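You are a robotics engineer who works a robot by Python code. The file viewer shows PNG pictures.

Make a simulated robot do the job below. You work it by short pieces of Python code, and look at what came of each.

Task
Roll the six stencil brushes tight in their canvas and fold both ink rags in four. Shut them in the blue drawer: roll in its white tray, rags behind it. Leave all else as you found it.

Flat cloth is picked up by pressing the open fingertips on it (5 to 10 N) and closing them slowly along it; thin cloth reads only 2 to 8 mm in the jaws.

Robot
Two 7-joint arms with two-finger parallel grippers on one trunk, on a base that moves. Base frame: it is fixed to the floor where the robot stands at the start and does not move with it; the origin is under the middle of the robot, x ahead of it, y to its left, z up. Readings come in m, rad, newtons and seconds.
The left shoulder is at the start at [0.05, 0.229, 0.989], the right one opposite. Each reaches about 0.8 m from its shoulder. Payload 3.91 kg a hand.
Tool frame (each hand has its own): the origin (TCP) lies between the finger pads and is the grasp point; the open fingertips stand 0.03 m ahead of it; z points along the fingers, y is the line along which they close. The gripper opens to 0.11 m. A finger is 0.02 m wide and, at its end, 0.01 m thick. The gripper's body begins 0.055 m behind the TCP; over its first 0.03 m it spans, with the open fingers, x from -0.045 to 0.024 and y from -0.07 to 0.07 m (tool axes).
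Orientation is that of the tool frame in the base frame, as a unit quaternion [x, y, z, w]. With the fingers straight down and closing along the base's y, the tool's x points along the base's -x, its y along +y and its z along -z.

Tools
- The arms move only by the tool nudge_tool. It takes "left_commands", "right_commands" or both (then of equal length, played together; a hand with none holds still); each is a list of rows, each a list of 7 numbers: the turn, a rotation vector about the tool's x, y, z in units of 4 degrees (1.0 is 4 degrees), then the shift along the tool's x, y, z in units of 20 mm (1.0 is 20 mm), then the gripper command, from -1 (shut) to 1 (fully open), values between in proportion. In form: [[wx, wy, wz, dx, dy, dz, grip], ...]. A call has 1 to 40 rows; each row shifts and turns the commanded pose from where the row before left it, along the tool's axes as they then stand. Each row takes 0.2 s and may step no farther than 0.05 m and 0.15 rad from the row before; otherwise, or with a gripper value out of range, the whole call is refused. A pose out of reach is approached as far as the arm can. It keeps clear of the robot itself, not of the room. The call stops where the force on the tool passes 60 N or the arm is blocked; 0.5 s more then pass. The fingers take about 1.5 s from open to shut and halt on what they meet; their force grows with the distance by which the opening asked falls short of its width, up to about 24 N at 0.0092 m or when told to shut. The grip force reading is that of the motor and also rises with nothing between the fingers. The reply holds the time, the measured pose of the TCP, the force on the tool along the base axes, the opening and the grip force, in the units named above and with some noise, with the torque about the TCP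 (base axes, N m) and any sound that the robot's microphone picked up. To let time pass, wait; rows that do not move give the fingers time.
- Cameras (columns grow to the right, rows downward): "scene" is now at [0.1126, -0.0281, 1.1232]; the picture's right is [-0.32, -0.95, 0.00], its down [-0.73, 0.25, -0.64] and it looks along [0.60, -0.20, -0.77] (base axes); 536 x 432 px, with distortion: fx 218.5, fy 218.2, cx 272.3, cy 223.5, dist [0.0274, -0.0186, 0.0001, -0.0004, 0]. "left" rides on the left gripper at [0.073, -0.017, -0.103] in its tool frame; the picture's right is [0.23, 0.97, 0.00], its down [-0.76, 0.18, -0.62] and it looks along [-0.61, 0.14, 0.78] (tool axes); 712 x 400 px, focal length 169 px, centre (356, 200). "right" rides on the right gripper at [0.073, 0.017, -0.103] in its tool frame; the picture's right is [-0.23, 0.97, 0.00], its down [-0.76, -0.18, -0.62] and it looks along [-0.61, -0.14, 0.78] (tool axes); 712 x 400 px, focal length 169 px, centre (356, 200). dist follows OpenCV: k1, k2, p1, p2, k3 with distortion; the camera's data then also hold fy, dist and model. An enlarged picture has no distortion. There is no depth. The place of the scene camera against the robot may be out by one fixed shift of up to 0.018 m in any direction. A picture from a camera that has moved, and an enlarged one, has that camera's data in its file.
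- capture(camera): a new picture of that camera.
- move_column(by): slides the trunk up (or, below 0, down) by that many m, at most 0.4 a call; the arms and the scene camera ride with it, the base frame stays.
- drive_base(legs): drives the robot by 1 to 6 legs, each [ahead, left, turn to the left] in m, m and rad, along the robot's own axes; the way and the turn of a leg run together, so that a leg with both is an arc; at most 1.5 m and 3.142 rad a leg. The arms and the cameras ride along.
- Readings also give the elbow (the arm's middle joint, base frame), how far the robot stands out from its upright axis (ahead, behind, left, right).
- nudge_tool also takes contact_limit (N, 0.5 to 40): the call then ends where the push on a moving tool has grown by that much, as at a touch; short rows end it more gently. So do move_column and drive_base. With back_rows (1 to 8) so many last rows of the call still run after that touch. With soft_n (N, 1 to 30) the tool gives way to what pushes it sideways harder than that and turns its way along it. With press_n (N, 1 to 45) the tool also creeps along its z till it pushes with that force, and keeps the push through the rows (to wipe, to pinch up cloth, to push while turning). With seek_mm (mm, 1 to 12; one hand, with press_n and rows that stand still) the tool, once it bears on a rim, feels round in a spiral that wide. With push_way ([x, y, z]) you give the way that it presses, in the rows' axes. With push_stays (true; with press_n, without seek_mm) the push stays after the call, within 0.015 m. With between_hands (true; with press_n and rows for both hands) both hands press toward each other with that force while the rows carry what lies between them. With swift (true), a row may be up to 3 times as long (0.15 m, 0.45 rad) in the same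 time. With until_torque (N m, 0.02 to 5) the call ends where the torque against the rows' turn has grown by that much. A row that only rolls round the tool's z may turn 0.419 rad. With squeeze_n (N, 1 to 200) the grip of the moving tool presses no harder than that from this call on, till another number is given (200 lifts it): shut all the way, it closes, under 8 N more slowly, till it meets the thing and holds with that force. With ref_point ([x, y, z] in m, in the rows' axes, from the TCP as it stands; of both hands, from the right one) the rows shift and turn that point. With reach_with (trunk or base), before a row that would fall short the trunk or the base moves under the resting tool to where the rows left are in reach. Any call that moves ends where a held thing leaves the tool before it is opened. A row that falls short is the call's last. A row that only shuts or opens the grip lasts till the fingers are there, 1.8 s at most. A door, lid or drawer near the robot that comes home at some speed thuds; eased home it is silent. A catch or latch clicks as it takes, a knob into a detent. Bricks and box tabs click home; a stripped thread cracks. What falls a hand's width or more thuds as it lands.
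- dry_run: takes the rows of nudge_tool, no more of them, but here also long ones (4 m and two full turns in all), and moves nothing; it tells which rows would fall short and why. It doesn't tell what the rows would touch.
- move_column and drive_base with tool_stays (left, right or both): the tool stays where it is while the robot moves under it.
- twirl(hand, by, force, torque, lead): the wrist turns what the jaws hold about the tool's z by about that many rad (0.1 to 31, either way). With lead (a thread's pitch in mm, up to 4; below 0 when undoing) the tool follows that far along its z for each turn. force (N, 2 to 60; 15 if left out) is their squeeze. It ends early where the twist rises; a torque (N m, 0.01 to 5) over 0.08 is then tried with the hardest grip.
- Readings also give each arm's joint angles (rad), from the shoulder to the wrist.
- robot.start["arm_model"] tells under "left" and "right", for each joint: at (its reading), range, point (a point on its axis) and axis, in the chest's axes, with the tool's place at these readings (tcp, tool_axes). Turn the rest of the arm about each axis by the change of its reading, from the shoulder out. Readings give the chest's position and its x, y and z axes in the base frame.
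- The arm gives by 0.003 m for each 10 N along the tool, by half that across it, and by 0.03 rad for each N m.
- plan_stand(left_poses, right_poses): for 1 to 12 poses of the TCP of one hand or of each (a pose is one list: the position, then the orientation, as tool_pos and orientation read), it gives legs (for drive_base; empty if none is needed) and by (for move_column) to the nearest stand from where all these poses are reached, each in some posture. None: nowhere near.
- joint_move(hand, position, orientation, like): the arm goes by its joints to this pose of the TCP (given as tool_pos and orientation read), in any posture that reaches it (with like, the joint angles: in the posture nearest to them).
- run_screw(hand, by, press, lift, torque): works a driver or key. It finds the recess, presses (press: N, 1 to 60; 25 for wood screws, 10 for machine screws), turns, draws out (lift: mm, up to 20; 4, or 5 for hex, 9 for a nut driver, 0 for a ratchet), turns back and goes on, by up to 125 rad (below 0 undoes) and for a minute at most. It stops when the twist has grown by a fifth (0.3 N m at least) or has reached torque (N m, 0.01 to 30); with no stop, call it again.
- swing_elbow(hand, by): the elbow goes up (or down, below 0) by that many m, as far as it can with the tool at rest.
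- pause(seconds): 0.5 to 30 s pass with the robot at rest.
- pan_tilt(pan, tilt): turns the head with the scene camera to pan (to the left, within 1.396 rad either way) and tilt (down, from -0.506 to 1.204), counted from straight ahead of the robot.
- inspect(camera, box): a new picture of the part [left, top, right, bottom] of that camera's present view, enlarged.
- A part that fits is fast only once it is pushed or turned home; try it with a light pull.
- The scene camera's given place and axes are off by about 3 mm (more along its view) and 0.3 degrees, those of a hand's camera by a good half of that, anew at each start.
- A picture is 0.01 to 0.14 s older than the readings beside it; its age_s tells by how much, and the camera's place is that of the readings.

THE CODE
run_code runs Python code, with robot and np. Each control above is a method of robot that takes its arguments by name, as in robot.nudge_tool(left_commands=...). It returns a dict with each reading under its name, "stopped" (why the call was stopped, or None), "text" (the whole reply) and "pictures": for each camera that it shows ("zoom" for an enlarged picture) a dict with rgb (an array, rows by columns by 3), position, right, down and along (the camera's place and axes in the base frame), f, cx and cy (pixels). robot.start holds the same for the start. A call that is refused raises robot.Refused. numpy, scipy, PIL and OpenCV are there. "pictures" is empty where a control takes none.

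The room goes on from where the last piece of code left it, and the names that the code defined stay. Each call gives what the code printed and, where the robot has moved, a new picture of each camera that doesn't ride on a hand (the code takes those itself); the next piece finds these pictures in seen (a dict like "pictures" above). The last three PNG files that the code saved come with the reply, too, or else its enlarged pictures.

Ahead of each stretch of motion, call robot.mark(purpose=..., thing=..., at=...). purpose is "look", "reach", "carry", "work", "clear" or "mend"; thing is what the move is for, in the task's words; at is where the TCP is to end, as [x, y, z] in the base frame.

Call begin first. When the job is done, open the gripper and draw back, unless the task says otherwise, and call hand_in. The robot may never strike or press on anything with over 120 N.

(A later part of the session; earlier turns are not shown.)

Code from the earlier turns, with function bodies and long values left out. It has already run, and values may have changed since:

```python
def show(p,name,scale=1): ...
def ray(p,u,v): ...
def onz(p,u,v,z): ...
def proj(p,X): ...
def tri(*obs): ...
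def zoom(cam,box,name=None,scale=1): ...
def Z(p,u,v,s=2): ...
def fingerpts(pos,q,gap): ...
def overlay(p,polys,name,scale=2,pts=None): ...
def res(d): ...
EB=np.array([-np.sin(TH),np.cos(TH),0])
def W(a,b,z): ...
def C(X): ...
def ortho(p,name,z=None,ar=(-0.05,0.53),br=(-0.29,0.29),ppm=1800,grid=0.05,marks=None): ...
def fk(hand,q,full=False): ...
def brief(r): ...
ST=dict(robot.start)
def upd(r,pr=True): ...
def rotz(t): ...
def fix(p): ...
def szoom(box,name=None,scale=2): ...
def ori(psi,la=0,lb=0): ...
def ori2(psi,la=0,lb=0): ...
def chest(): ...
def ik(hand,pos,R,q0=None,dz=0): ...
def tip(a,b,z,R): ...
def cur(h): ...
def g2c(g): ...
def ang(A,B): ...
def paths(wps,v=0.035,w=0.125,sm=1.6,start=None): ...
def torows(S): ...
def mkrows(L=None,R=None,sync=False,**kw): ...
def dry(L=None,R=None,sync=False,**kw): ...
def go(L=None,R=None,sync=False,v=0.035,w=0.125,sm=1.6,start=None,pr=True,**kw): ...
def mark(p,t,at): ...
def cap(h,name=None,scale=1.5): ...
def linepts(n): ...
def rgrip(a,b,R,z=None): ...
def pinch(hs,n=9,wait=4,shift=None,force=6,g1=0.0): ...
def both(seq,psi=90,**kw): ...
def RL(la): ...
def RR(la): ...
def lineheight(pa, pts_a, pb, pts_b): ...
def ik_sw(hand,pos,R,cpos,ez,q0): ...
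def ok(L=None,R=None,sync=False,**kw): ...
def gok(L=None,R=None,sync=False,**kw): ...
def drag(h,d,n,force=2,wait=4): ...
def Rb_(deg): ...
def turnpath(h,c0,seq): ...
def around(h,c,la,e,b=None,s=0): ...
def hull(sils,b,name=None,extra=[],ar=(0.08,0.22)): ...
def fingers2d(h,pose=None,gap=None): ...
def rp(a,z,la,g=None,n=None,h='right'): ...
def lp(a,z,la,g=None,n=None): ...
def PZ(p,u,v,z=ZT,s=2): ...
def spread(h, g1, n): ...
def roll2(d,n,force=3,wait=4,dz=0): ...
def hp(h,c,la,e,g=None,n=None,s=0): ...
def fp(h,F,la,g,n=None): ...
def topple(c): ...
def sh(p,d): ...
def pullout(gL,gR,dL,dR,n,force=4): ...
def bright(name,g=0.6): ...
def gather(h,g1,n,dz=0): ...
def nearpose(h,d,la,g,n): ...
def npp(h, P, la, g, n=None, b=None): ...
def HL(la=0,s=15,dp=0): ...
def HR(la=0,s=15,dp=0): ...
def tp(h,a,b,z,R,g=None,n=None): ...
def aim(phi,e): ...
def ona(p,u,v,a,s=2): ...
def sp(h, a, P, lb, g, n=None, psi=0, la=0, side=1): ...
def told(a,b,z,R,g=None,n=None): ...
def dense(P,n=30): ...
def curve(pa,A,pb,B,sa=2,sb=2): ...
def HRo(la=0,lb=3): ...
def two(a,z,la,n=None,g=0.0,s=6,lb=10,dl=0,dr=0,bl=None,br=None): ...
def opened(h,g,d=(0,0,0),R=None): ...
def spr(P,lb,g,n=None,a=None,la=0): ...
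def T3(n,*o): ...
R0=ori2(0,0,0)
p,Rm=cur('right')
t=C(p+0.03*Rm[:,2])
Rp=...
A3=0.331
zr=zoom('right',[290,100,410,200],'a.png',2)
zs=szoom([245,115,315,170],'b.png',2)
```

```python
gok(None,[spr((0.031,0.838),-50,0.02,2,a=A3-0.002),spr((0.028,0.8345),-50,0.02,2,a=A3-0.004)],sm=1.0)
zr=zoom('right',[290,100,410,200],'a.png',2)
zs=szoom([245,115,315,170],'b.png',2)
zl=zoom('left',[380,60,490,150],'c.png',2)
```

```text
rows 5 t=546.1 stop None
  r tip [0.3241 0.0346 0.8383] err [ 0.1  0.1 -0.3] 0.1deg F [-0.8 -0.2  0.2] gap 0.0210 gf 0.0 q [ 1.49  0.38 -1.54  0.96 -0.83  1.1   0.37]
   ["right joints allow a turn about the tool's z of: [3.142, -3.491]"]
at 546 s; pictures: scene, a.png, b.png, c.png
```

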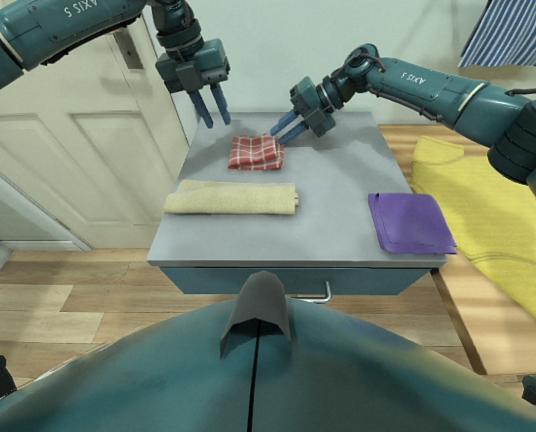

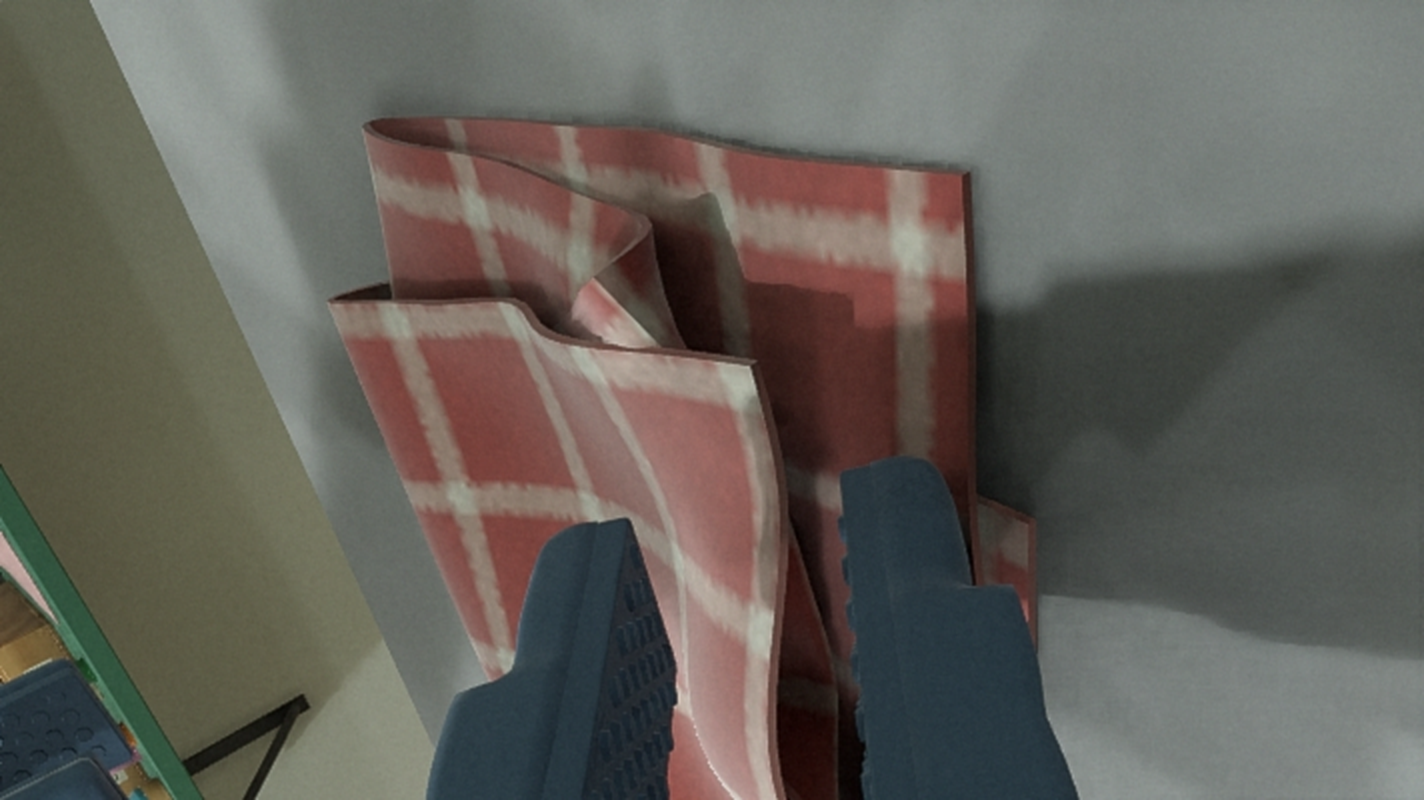

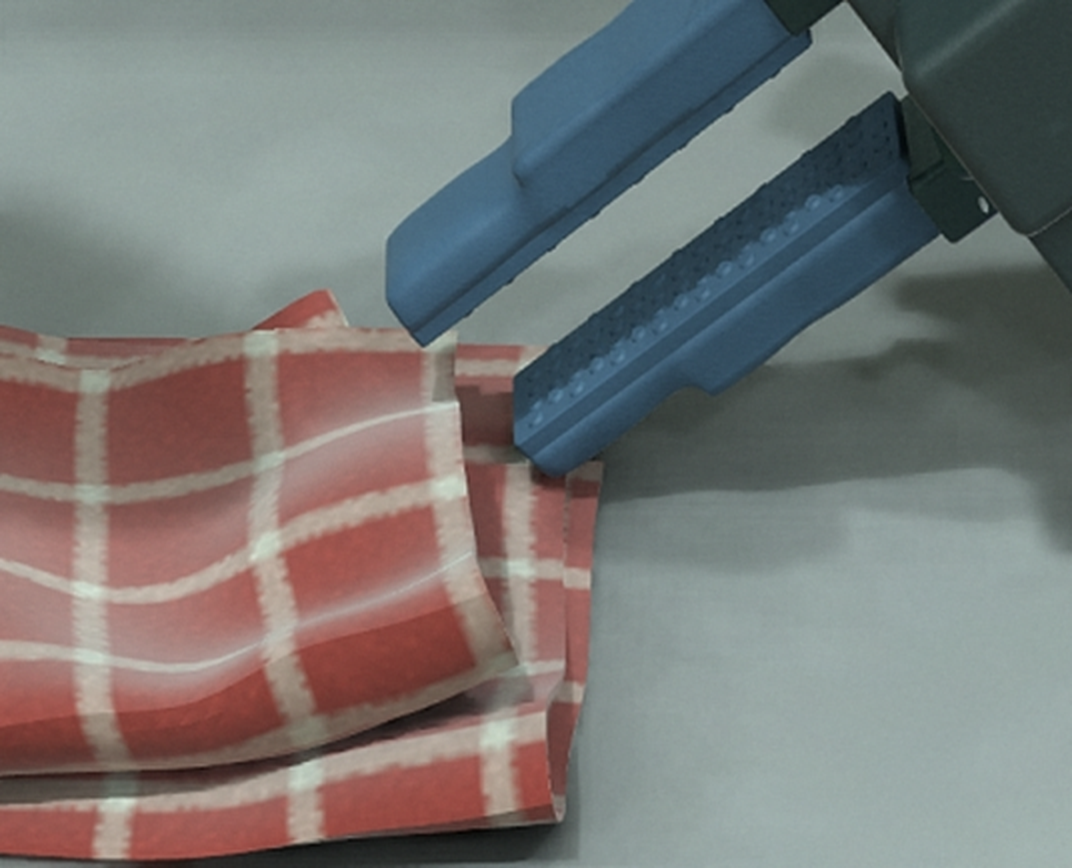

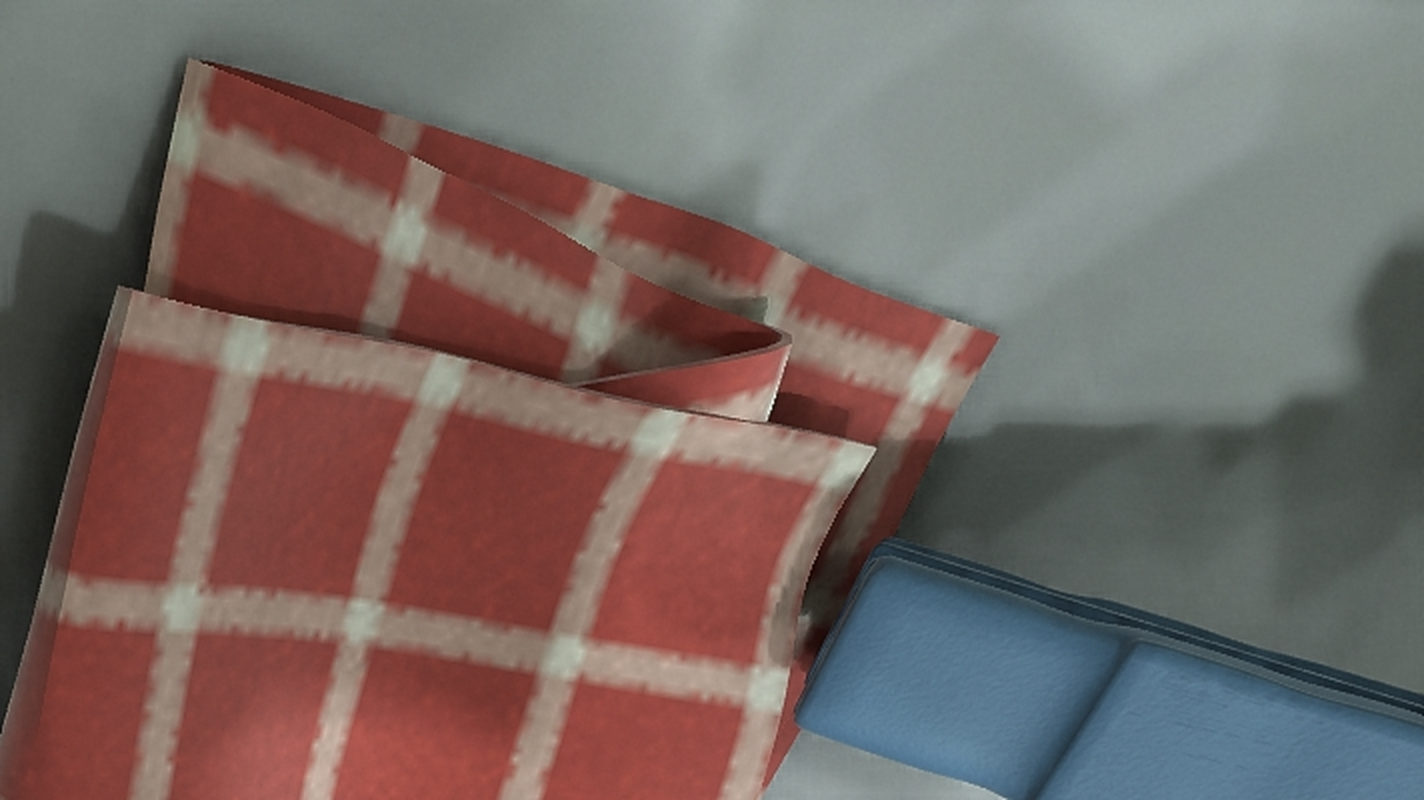

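```python
T3('corner RS',Z(zr,757,362),Z(zs,456,331));T3('corner RL',Z(zr,757,362),Z(zl,876,448))
T3('r1 RS',Z(zr,776,640),Z(zs,459,405));T3('r1 RL',Z(zr,776,640),Z(zl,787,693))
T3('pad far RS',Z(zr,841,470),Z(zs,514,378))
T3('layer2 corner RS',Z(zr,968,173),Z(zs,577,347));T3('layer2 corner RL',Z(zr,968,173),Z(zl,998,337))
p,Rm=cur('right');y=Rm[:,1]*np.sign(Rm[:,1]@EB);print('pad edge told',C(p+0.03*Rm[:,2]-y*0.0105))
```

```text
corner RS [0.3473 0.0323 0.8331] [0.0011, 0.0011]
corner RL [0.3477 0.0296 0.8363] [0.0015, 0.0015]
r1 RS [0.3171 0.0323 0.8391] [0.0014, 0.0014]
r1 RL [0.3175 0.0303 0.8424] [0.0021, 0.0021]
pad far RS [0.3365 0.0232 0.8318] [0.0017, 0.0017]
layer2 corner RS [0.3623 0.0116 0.821 ] [0.0012, 0.0012]
layer2 corner RL [0.3628 0.0091 0.8249] [0.0012, 0.0012]
pad edge told [0.3242 0.0278 0.8303]
at 546 s; pictures: none, as the robot has not moved
```

```python
for z_ in(0.826,0.831,0.836):
    print(z_,[PZ(zr,u,v,z_) for u,v in[(680,345),(790,520),(835,660),(835,790)]])
z3=zoom('right',[330,150,400,215],'a.png',2)
```

```text
0.826 [array([0.3428, 0.0589, 0.826 ]), array([0.3228, 0.0452, 0.826 ]), array([0.3032, 0.0427, 0.826 ]), array([0.278 , 0.0501, 0.826 ])]
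0.831 [array([0.346 , 0.0509, 0.831 ]), array([0.3271, 0.038 , 0.831 ]), array([0.3086, 0.0357, 0.831 ]), array([0.285 , 0.0426, 0.831 ])]
0.836 [array([0.3491, 0.0429, 0.836 ]), array([0.3314, 0.0308, 0.836 ]), array([0.3141, 0.0286, 0.836 ]), array([0.2919, 0.0351, 0.836 ])]
at 546 s; pictures: a.png
```

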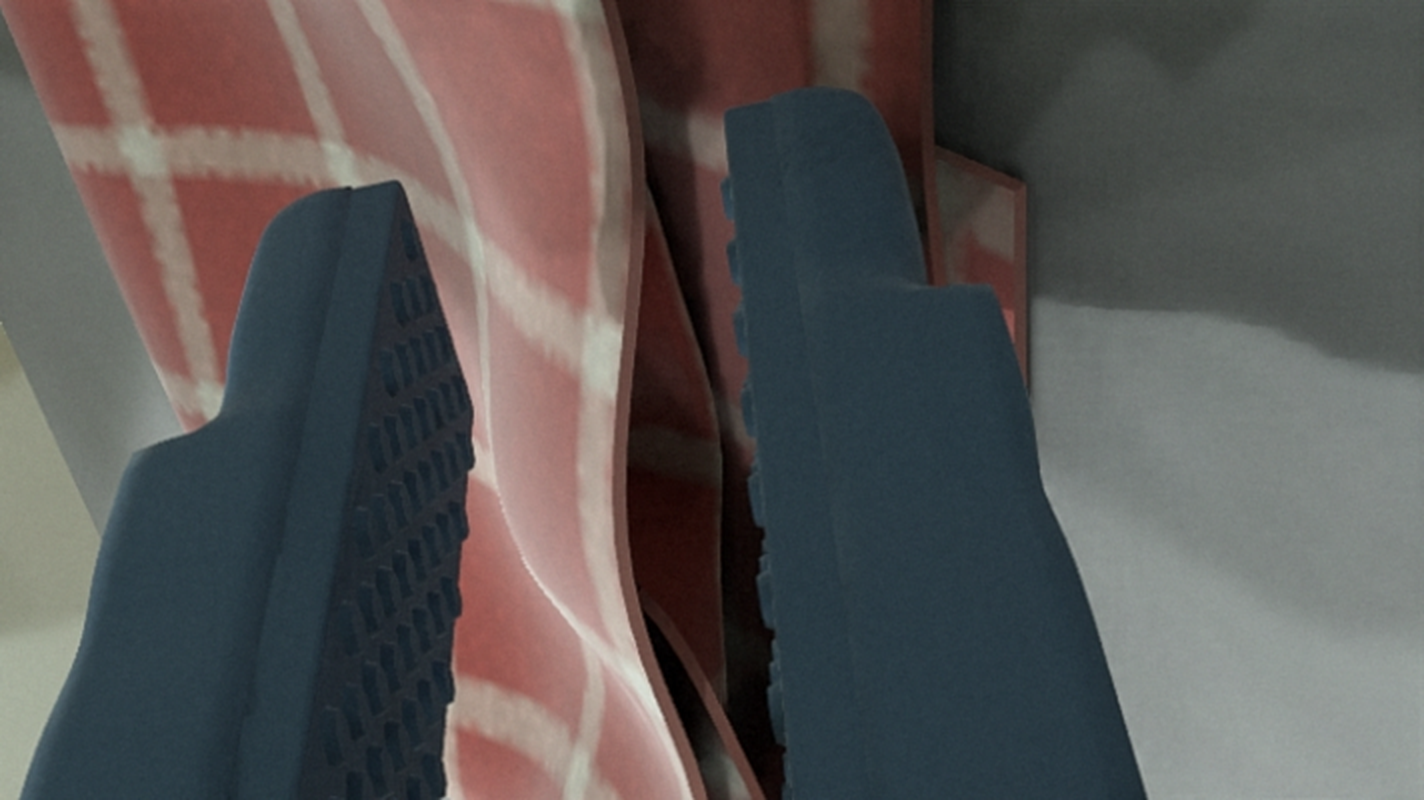

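```python
A3=0.312
gok(None,[spr((0.029,0.835),-50,0.02,2,a=A3+0.002),spr((0.044,0.835),-50,0.02,3,a=A3),spr((0.048,0.845),-50,0.02,3,a=A3)],sm=1.0)
zr=zoom('right',[290,100,410,200],'a.png',2)
zs=szoom([245,115,315,170],'b.png',2)
zl=zoom('left',[380,60,490,150],'c.png',2)
```

```text
rows 9 t=548.3 stop None
  r tip [0.3089 0.0546 0.8491] err [-0.   0.1 -0. ] 0.2deg F [-1.1 -0.3  0.2] gap 0.0210 gf 0.1 q [ 1.52  0.39 -1.56  1.07 -0.86  1.04  0.46]
   ["right joints allow a turn about the tool's z of: [3.142, -3.491]"]
at 548 s; pictures: scene, a.png, b.png, c.png
```

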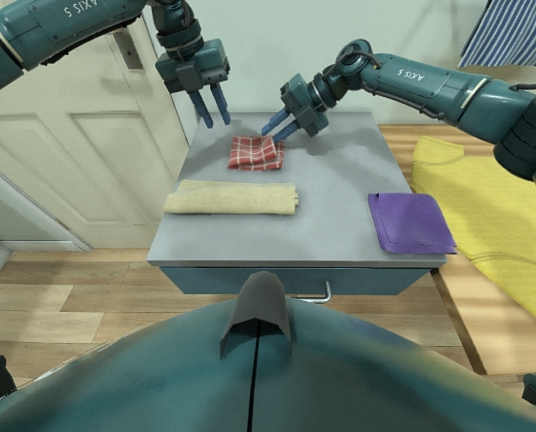

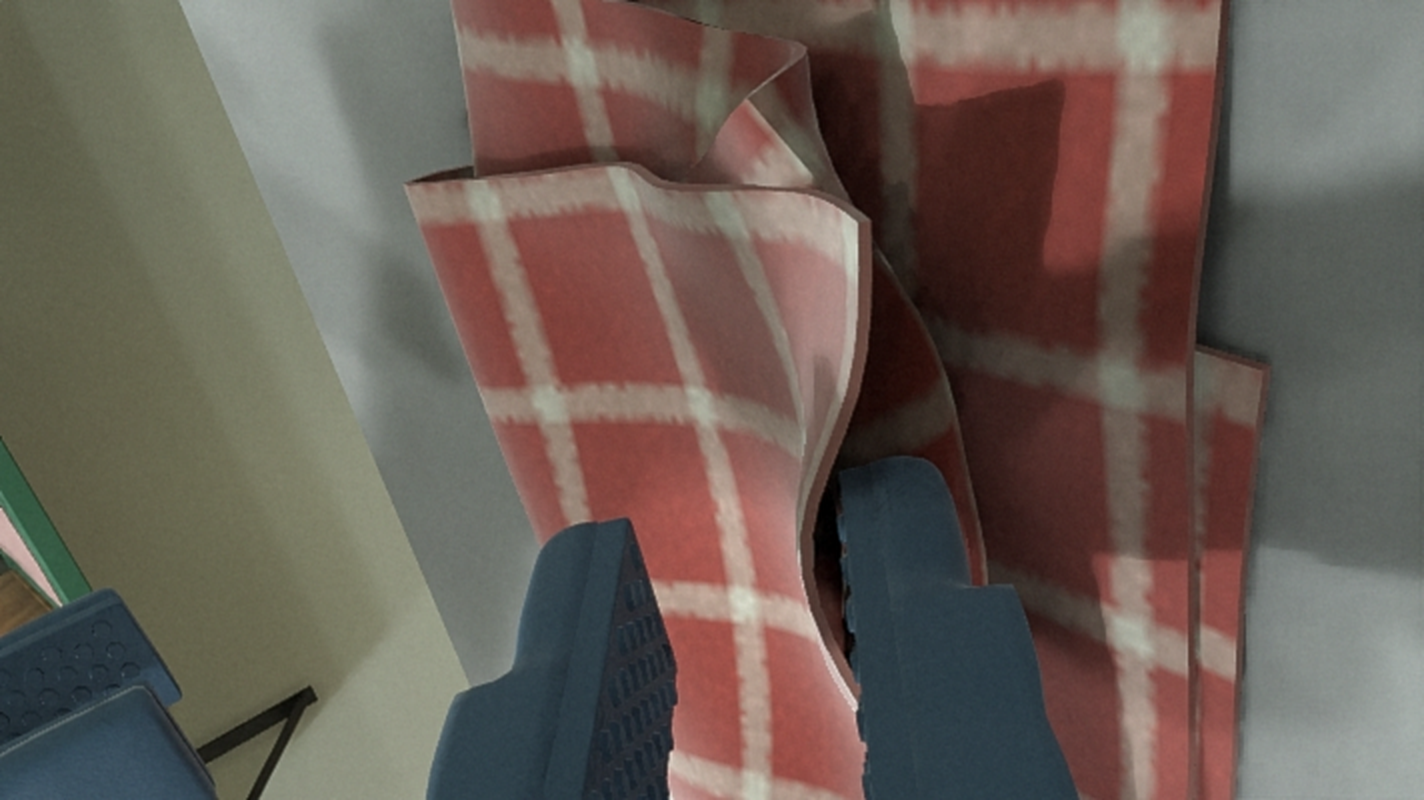

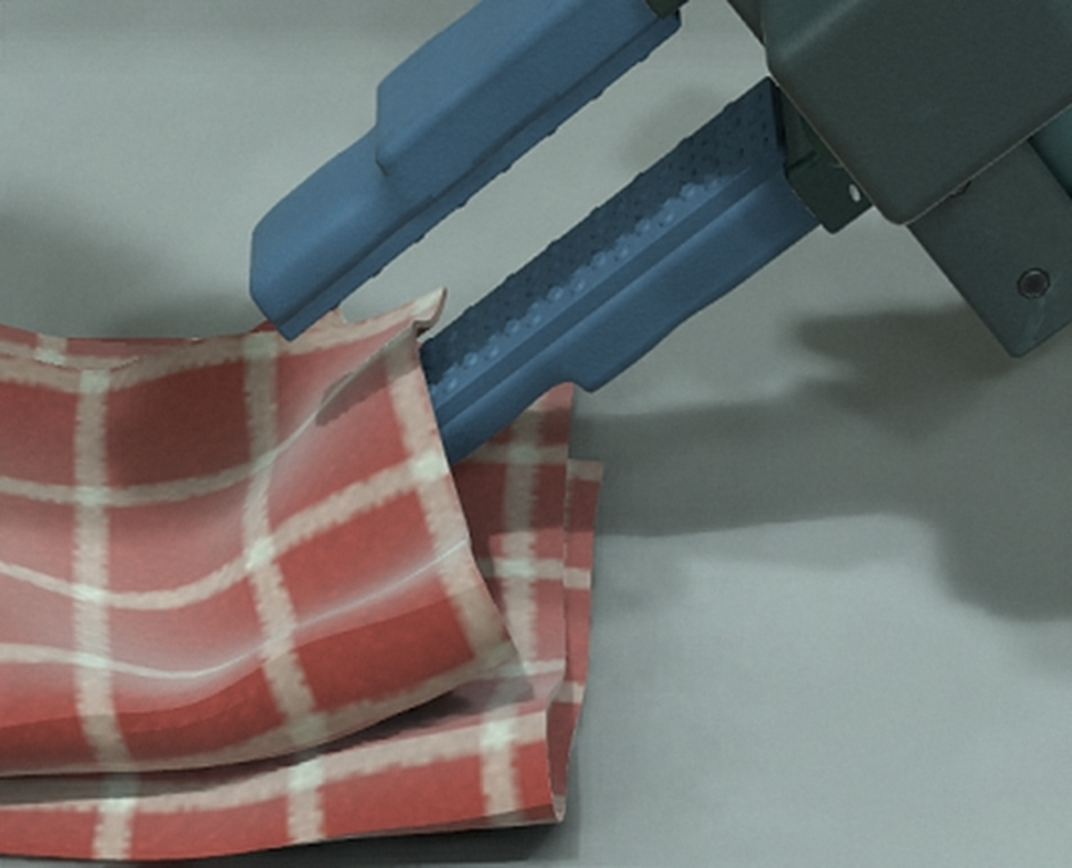

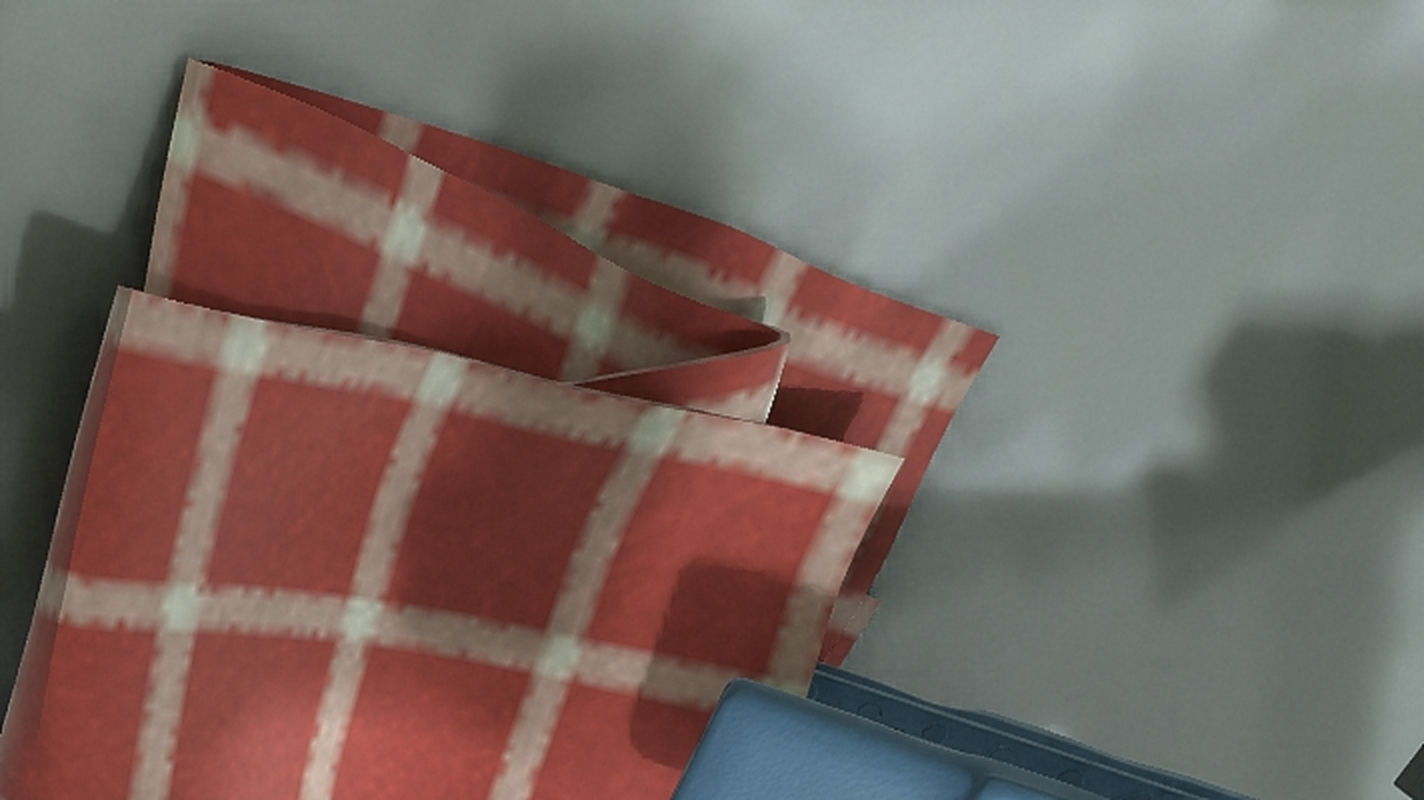

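```python
gok(None,[spr((0.055,0.845),-50,0.012,2,a=A3),spr((0.056,0.845),-50,0.0,3,a=A3),spr((0.056,0.845),-50,0.0,2,a=A3)],sm=1.0)
if ST['right_finger_gap']>0.0008:
    gok(None,[spr((0.066,0.866),-42,0.0,3,a=A3-0.003),spr((0.088,0.886),-32,0.0,4,a=A3-0.008)])
zr=zoom('right',[270,70,450,220],'a.png',2)
zs=szoom([225,100,305,175],'b.png',2)
zl=zoom('left',[380,60,510,170],'c.png',2)
```

```text
rows 8 t=550.2 stop None
  r tip [0.309  0.0553 0.8414] err [ 0.1 -0.7 -0.1] 0.3deg F [-0.9 -0.1  0.4] gap 0.0019 gf 23.4 q [ 1.5   0.38 -1.56  1.06 -0.86  1.04  0.45]
   ["right joints allow a turn about the tool's z of: [3.142, -3.491]"]
rows 9 t=552.5 stop None
  r tip [0.3014 0.0883 0.8826] err [0.4 0.4 0.2] 0.2deg F [-1.1 -0.5  0.2] gap 0.0019 gf 24.5 q [ 1.73  0.18 -1.69  0.97 -0.98  1.2   0.7 ]
   ["right joints allow a turn about the tool's z of: [2.443, -3.665]"]
at 552 s; pictures: scene, a.png, b.png, c.png
```

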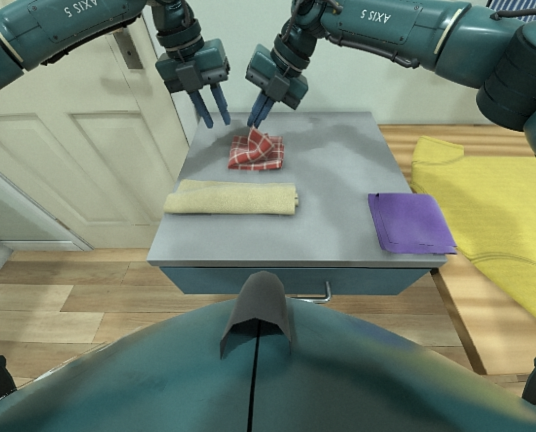

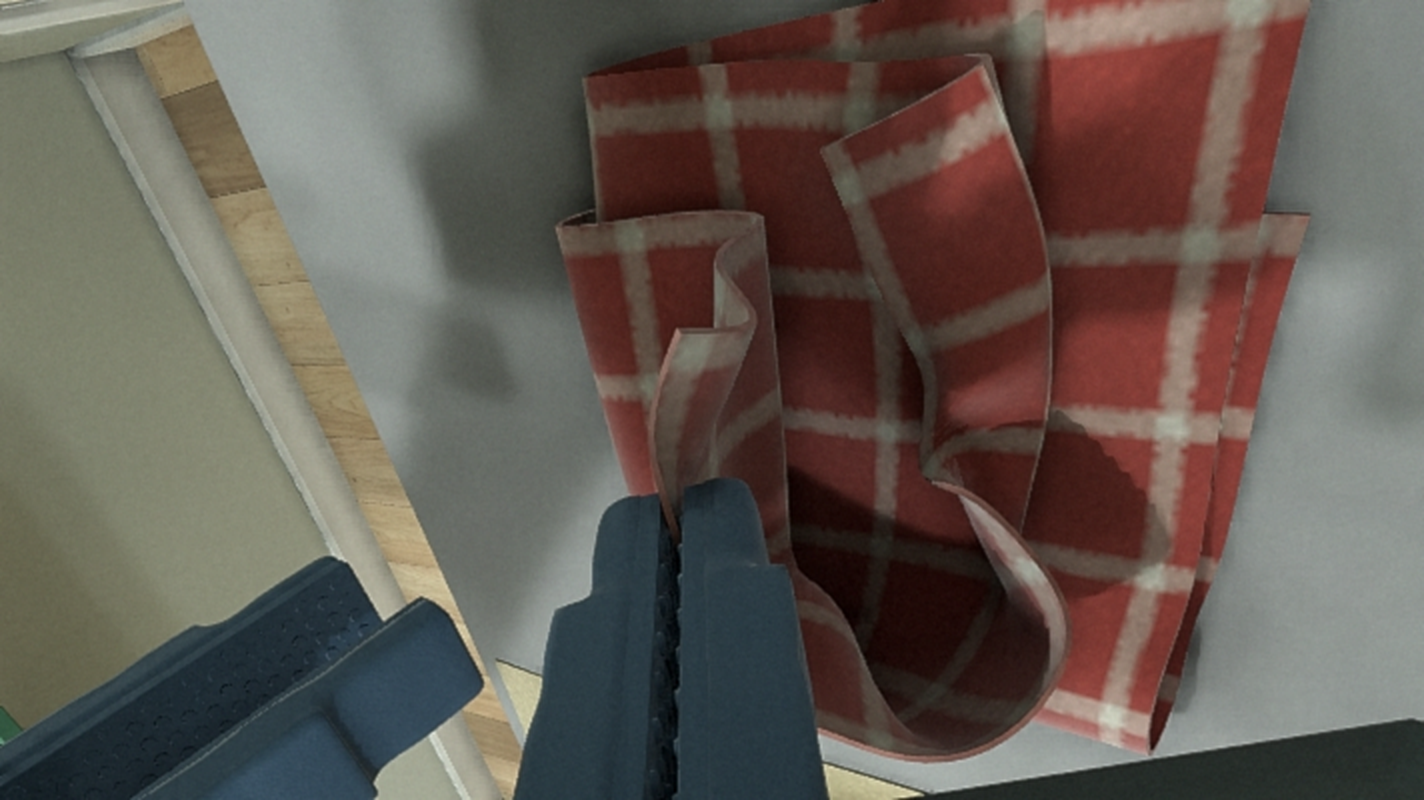

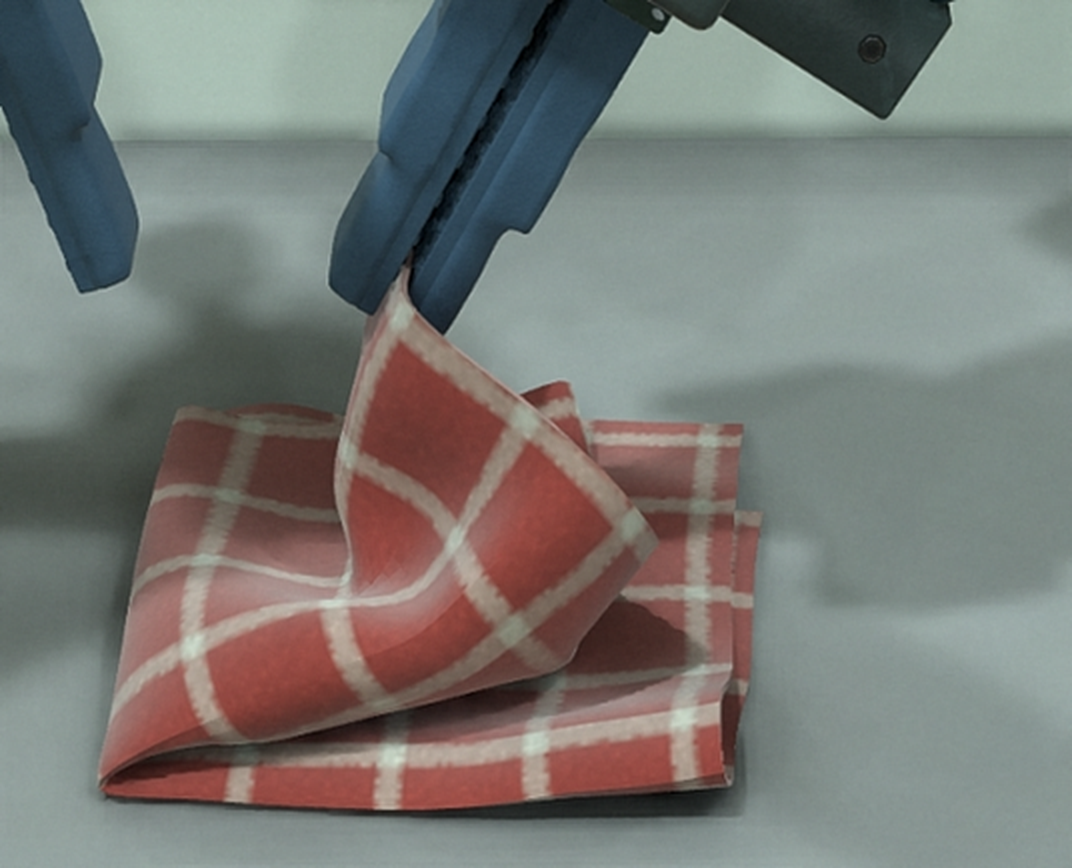

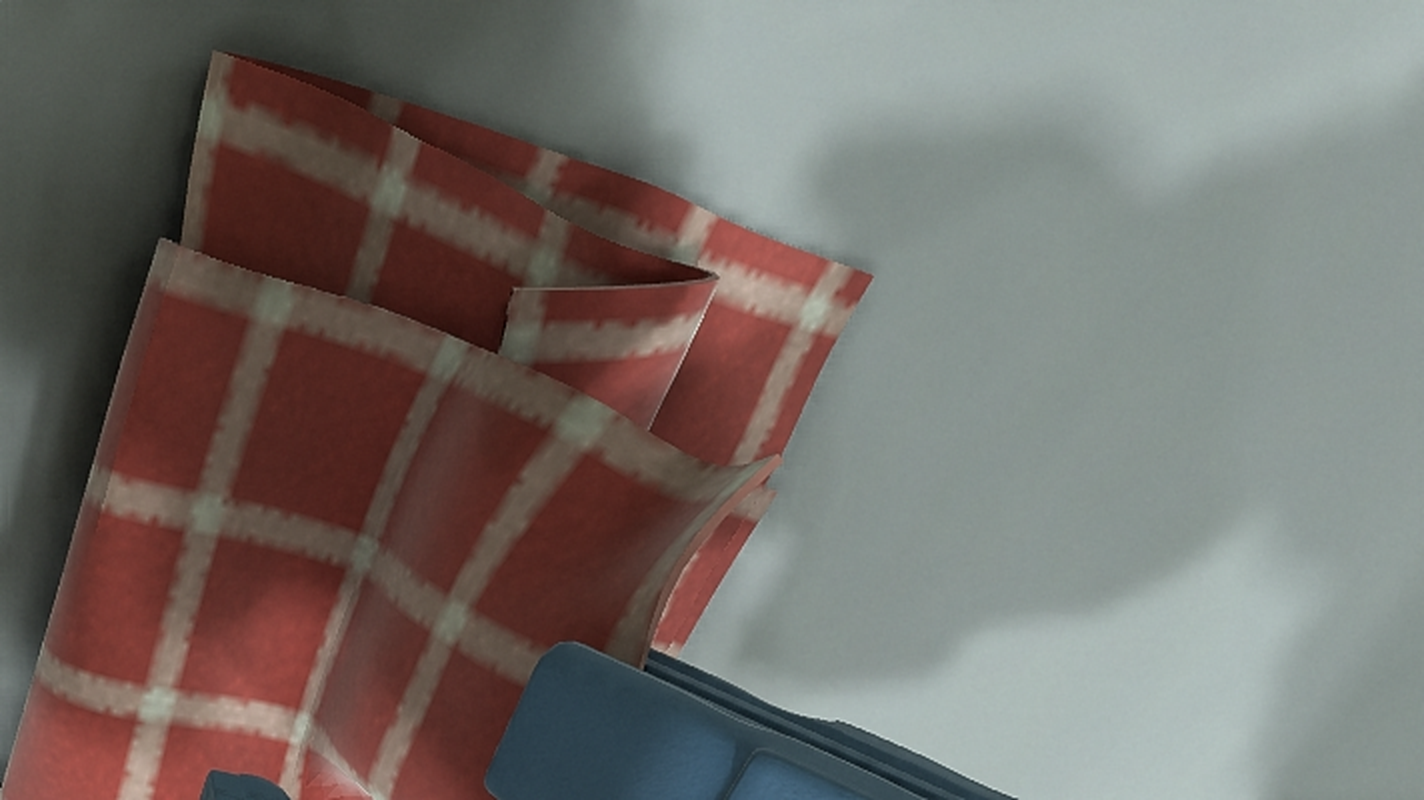

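```python
T3('flap corner',Z(zr,822,152),Z(zl,512,289))
T3('flap cross',Z(zr,848,188),Z(zl,520,343))
T3('base k2',Z(zr,860,112),Z(zl,541,268))
T3('base k1',Z(zr,717,113),Z(zl,390,192))
T3('hinge far',Z(zr,985,60),Z(zl,716,276))
T3('layer2 corner st',Z(zr,1247,10),Z(zl,815,312))
T3('top corner',Z(zr,678,330),Z(zl,779,456))
T3('top k3',Z(zr,725,270),Z(zl,582,410))
T3('top k2',Z(zr,757,215),Z(zl,452,340))
for z_ in(0.834,0.838,0.842):print(z_,[PZ(zr,u,v,z_) for u,v in[(870,260),(920,345),(930,470)]])
```

```text
flap corner [0.3476 0.0798 0.8362] [0.0002, 0.0002]
flap cross [0.3416 0.0756 0.8369] [0.0006, 0.0006]
base k2 [0.3514 0.0742 0.8326] [0.0005, 0.0005]
base k1 [0.3551 0.1013 0.8307] [0.0001, 0.0001]
hinge far [0.3561 0.0513 0.8422] [0.0005, 0.0005]
layer2 corner st [0.3549 0.022  0.8315] [0.0001, 0.0001]
top corner [0.3403 0.0725 0.8949] [0.001, 0.001]
top k3 [0.3385 0.0819 0.8675] [0.0016, 0.0016]
top k2 [0.3404 0.09   0.8422] [0.0007, 0.0007]
0.834 [array([0.3302, 0.0745, 0.834 ]), array([0.3153, 0.0667, 0.834 ]), array([0.2912, 0.0665, 0.834 ])]
0.838 [array([0.3313, 0.0726, 0.838 ]), array([0.3169, 0.0651, 0.838 ]), array([0.2933, 0.0649, 0.838 ])]
0.842 [array([0.3324, 0.0708, 0.842 ]), array([0.3184, 0.0634, 0.842 ]), array([0.2955, 0.0633, 0.842 ])]
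at 552 s; pictures: none, as the robot has not moved
```

```python
def gpts(pos,R,g,h):
    # rough point model of a gripper (tool frame)
    bx=[(-.01,.01,-g/2-.015,g/2+.015,-.055,.03),(-.024,.024,-.07,.07,-.085,-.055),(-.026,.026,-.066,.066,-.125,-.085),(-.046,-.02,-.02,.02,-.115,-.05),(-.042,.042,-.042,.042,-.26,-.125),(.03,.098,(-.04 if h=='left' else -.015),(.015 if h=='left' else .04),-.15,-.09)]
    P=[]
    for b in bx:
        g_=np.stack(np.meshgrid(*[np.linspace(b[2*i],b[2*i+1],max(2,int((b[2*i+1]-b[2*i])/0.008)+1)) for i in range(3)]),-1).reshape(-1,3);P.append(g_)
    return [pos+p@R.T for p in P]
from scipy.spatial import cKDTree
def clear2(wl,wr):
    A=gpts(wl[0],wl[1],wl[2],'left');B=gpts(wr[0],wr[1],wr[2],'right')
    return round(float(cKDTree(np.vstack(A[1:])).query(np.vstack(B))[0].min()),3),round(float(cKDTree(np.vstack(A)).query(np.vstack(B[1:]))[0].min()),3),round(float(cKDTree(A[0]).query(B[0])[0].min()),3)
wr=spr((0.122,0.882),-42,0.0,None,a=0.298,la=-12)
for lb in(35,45):
    wl=told(0.333,0.112,0.878,ori2(0,0,lb),0.03);print(lb,clear2(wl,wr),np.round(ik('left',*wl[:2])[0],2))
wl0=told(0.333,0.15,0.915,ori2(0,0,42),0.03)
print(clear2(wl0,wr))
mark('mend','red rag, hold the top layer open',wl[0])
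gok([wl0],[wr+(6,)])
zr=zoom('right',[270,70,470,230],'a.png',2)
zs=szoom([205,90,305,175],'b.png',2)
zl=zoom('left',[300,80,480,220],'c.png',2)
```

```text
35 (0.013, 0.013, 0.017) [ 1.56  0.37 -1.37  0.89 -1.17  1.41  0.5 ]
45 (0.015, 0.015, 0.017) [ 1.48  0.43 -1.29  0.91 -1.08  1.36  0.43]
(0.052, 0.052, 0.036)
rows 8 t=554.6 stop None
  l tip [0.3328 0.1503 0.9148] err [-0.1  0.3 -0.2] 0.2deg F [ 0.4 -0.2 -0.1] gap 0.0281 gf 0.2 q [ 1.57  0.46 -1.31  0.87 -1.07  1.47  0.42]
  r tip [0.2945 0.1218 0.8786] err [-0.6 -0.3 -0. ] 0.4deg F [-1.1 -0.3  0.2] gap 0.0019 gf 23.7 q [ 1.7   0.29 -1.71  1.25 -1.06  0.83  0.72]
   ["left joints allow a turn about the tool's z of: [3.491, -2.618]", "right joints allow a turn about the tool's z of: [2.967, -3.665]"]
at 555 s; pictures: scene, a.png, b.png, c.png
```

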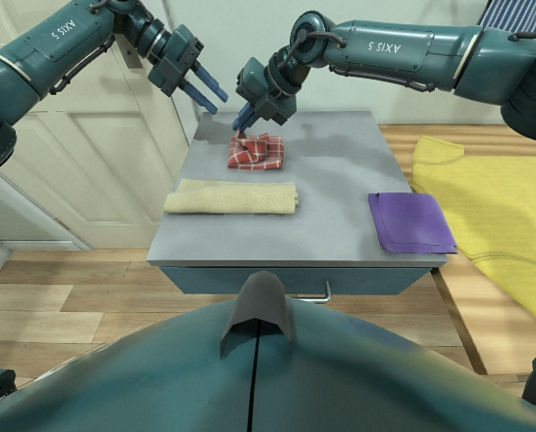

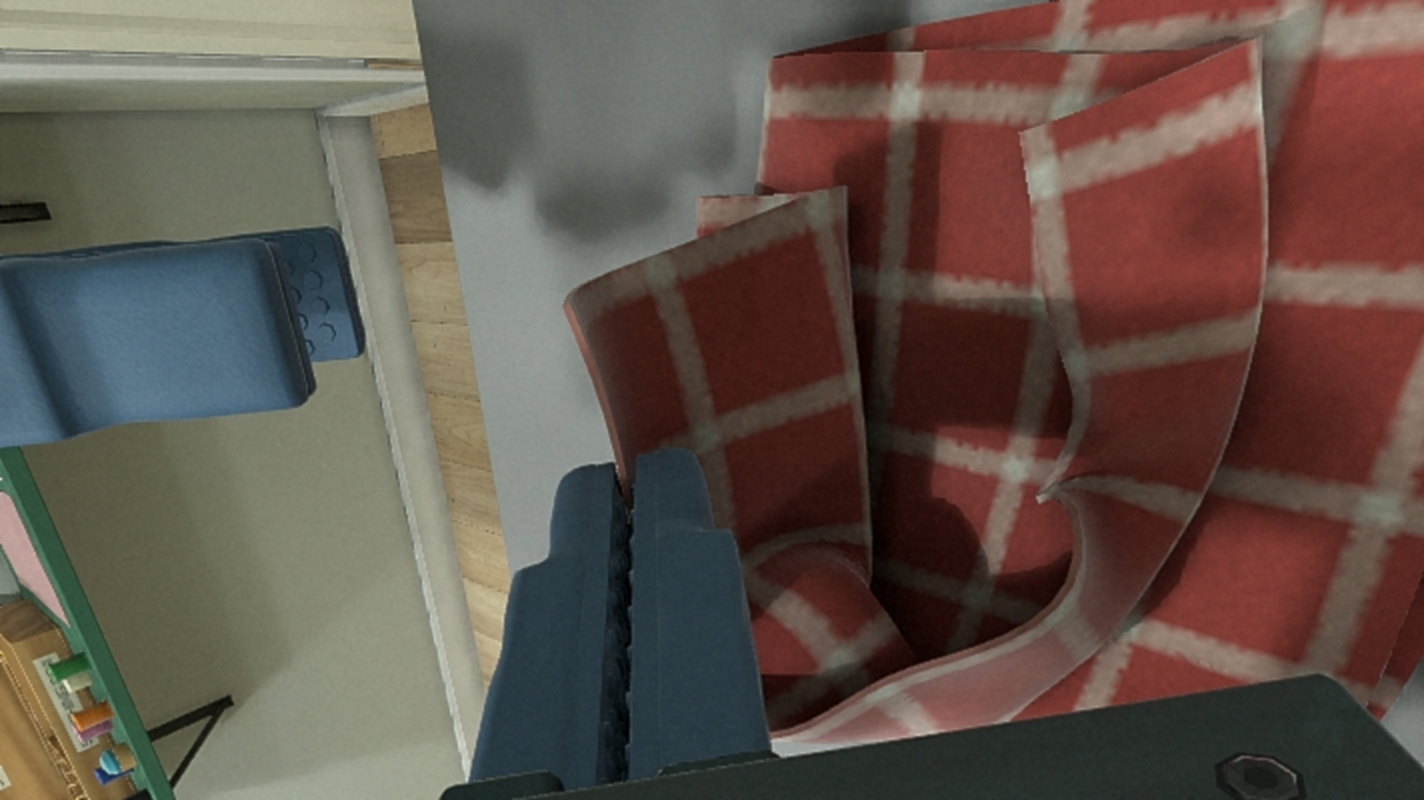

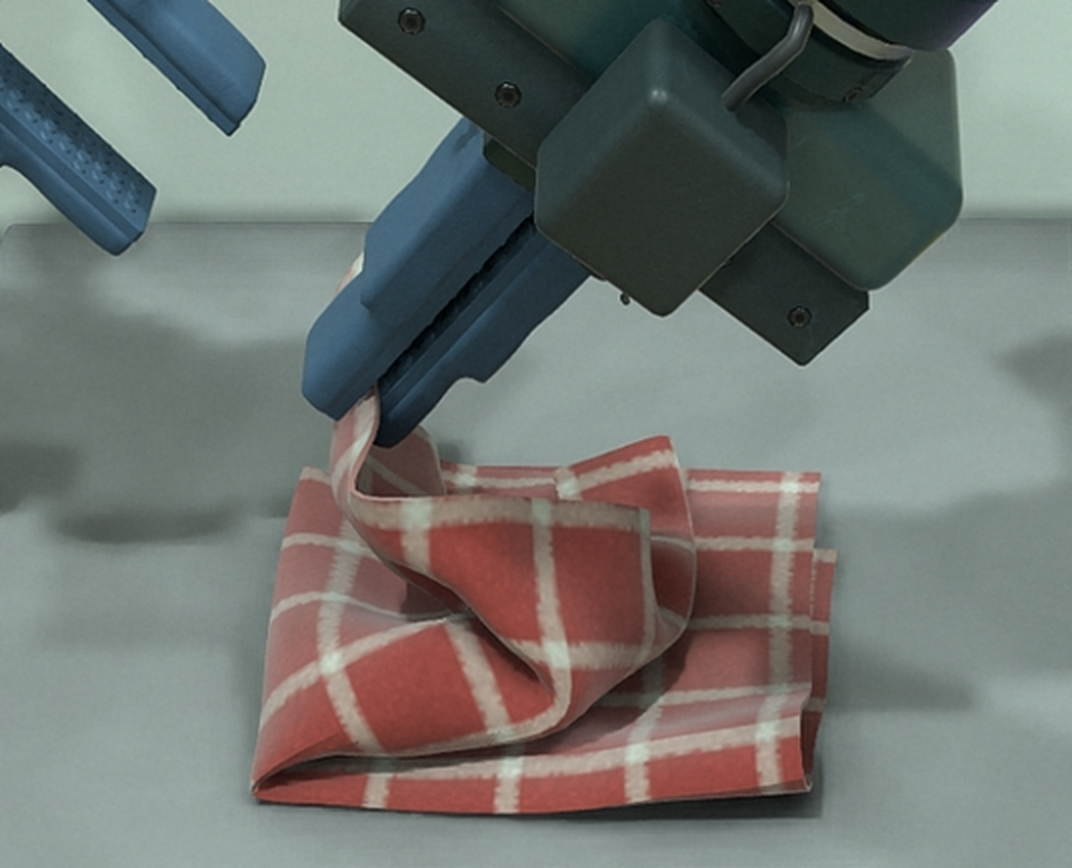

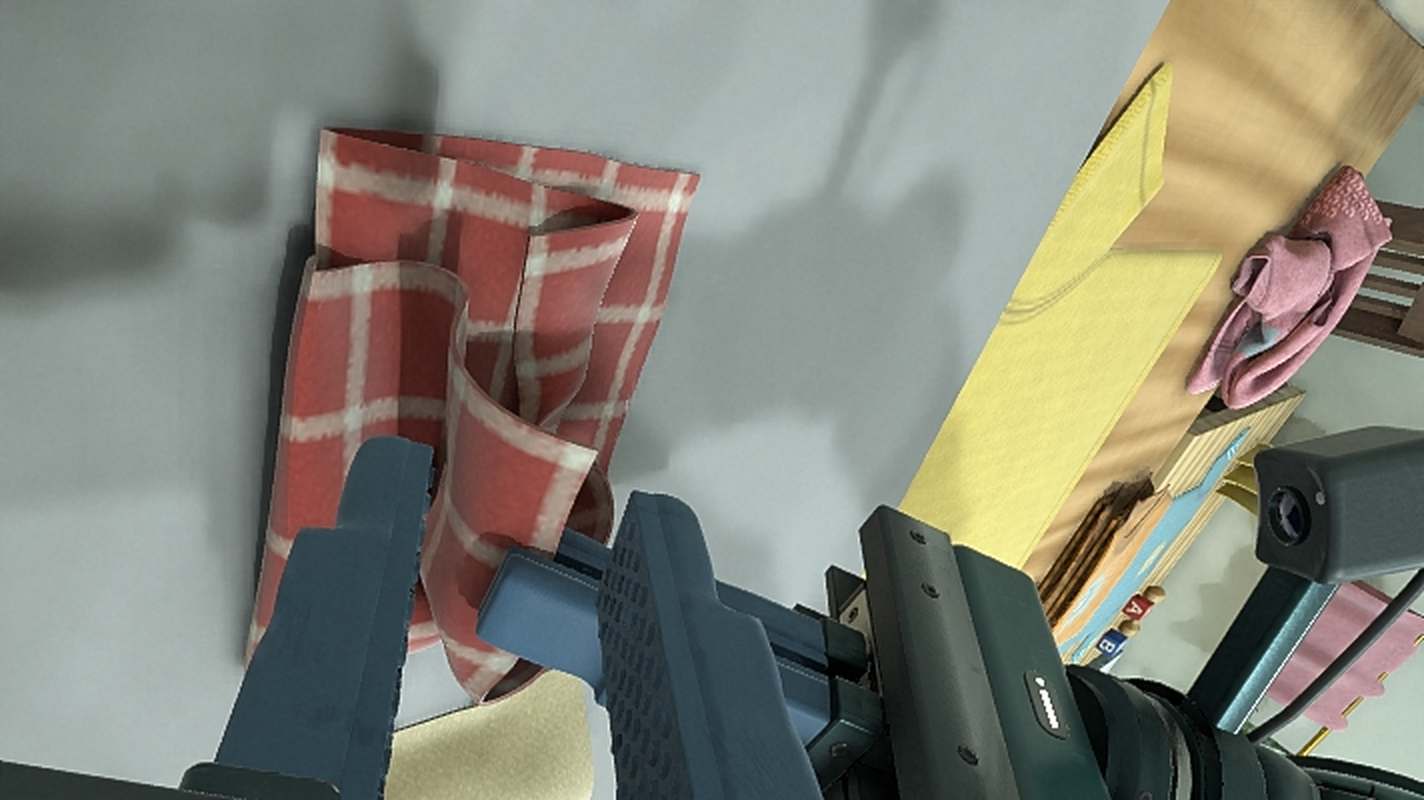

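```python
T3('top corner',Z(zr,566,300),Z(zl,598,450))
T3('top k3',Z(zr,663,270),Z(zl,462,375))
T3('top k2',Z(zr,820,205),Z(zl,455,300))
T3('flap corner',Z(zr,1020,132),Z(zl,528,236))
T3('flap cross',Z(zr,1043,185),Z(zl,535,266))
T3('flap r1',Z(zr,1078,365),Z(zl,524,366))
T3('base k2',Z(zr,1072,98),Z(zl,538,215))
T3('base k1',Z(zr,905,100),Z(zl,445,193))
T3('hinge far',Z(zr,1258,42),Z(zl,637,212))
print('kink',[PZ(zr,1040,497,z_) for z_ in(0.835,0.845,0.855)])
c=curve(zr,[(1075,560),(1050,610),(960,655),(870,690)],zs,[(650,512),(600,505),(540,500),(480,497),(415,497),(360,495)],2,2)
```

```text
top corner [0.3325 0.1146 0.8977] [0.0005, 0.0005]
top k3 [0.3334 0.1237 0.8674] [0.0005, 0.0005]
top k2 [0.3396 0.1086 0.8449] [0.0003, 0.0003]
flap corner [0.3481 0.0806 0.8345] [0.0008, 0.0008]
flap cross [0.3412 0.0762 0.8346] [0.001, 0.001]
flap r1 [0.3148 0.0684 0.8315] [0.0005, 0.0005]
base k2 [0.3517 0.0752 0.8308] [0.0007, 0.0007]
base k1 [0.3547 0.1026 0.8288] [0.0011, 0.0011]
hinge far [0.3552 0.0512 0.8398] [0.0012, 0.0012]
kink [array([0.293 , 0.0702, 0.835 ]), array([0.2967, 0.0668, 0.845 ]), array([0.3004, 0.0633, 0.855 ])]
(1075, 560) [628. 509.] [0.2916 0.0571 0.8545] [0.0001, 0.0001]
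(1050, 610) [622. 508.] [0.2849 0.0581 0.8589] [0.0, 0.0]
(960, 655) [574. 503.] [0.2768 0.0682 0.8653] [0.0001, 0.0001]
(870, 690) [514. 499.] [0.2689 0.0802 0.8712] [0.0001, 0.0001]
at 555 s; pictures: none, as the robot has not moved
```

```python
RLh=ori2(0,2,42)
w1=told(0.329,0.134,0.897,RLh,0.04,3);w2=told(0.329,0.1195,0.881,RLh,0.04,3);w3=told(0.329,0.1205,0.8805,RLh,0.0,6)
pr,Rr=cur('right');print([clear2(w,(pr,Rr,0.002)) for w in(w1,w2,w3)],clear2(w3,(pr,Rr,0.016)))
gok([w1,w2])
zl=zoom('left',[300,100,440,220],'c.png',2)
zr=zoom('right',[270,70,470,230],'a.png',2)
```

```text
[(0.031, 0.031, 0.018), (0.016, 0.016, 0.015), (0.017, 0.017, 0.015)] (0.017, 0.017, 0.015)
rows 8 t=556.5 stop None
  l tip [0.3295 0.119  0.8811] err [ 0.5 -0.5  0.1] 0.1deg F [ 0.6 -0.1  0.3] gap 0.0403 gf 0.0 q [ 1.52  0.42 -1.32  0.89 -1.08  1.41  0.46]
   ["left joints allow a turn about the tool's z of: [3.491, -2.618]"]
at 557 s; pictures: scene, c.png, a.png
```

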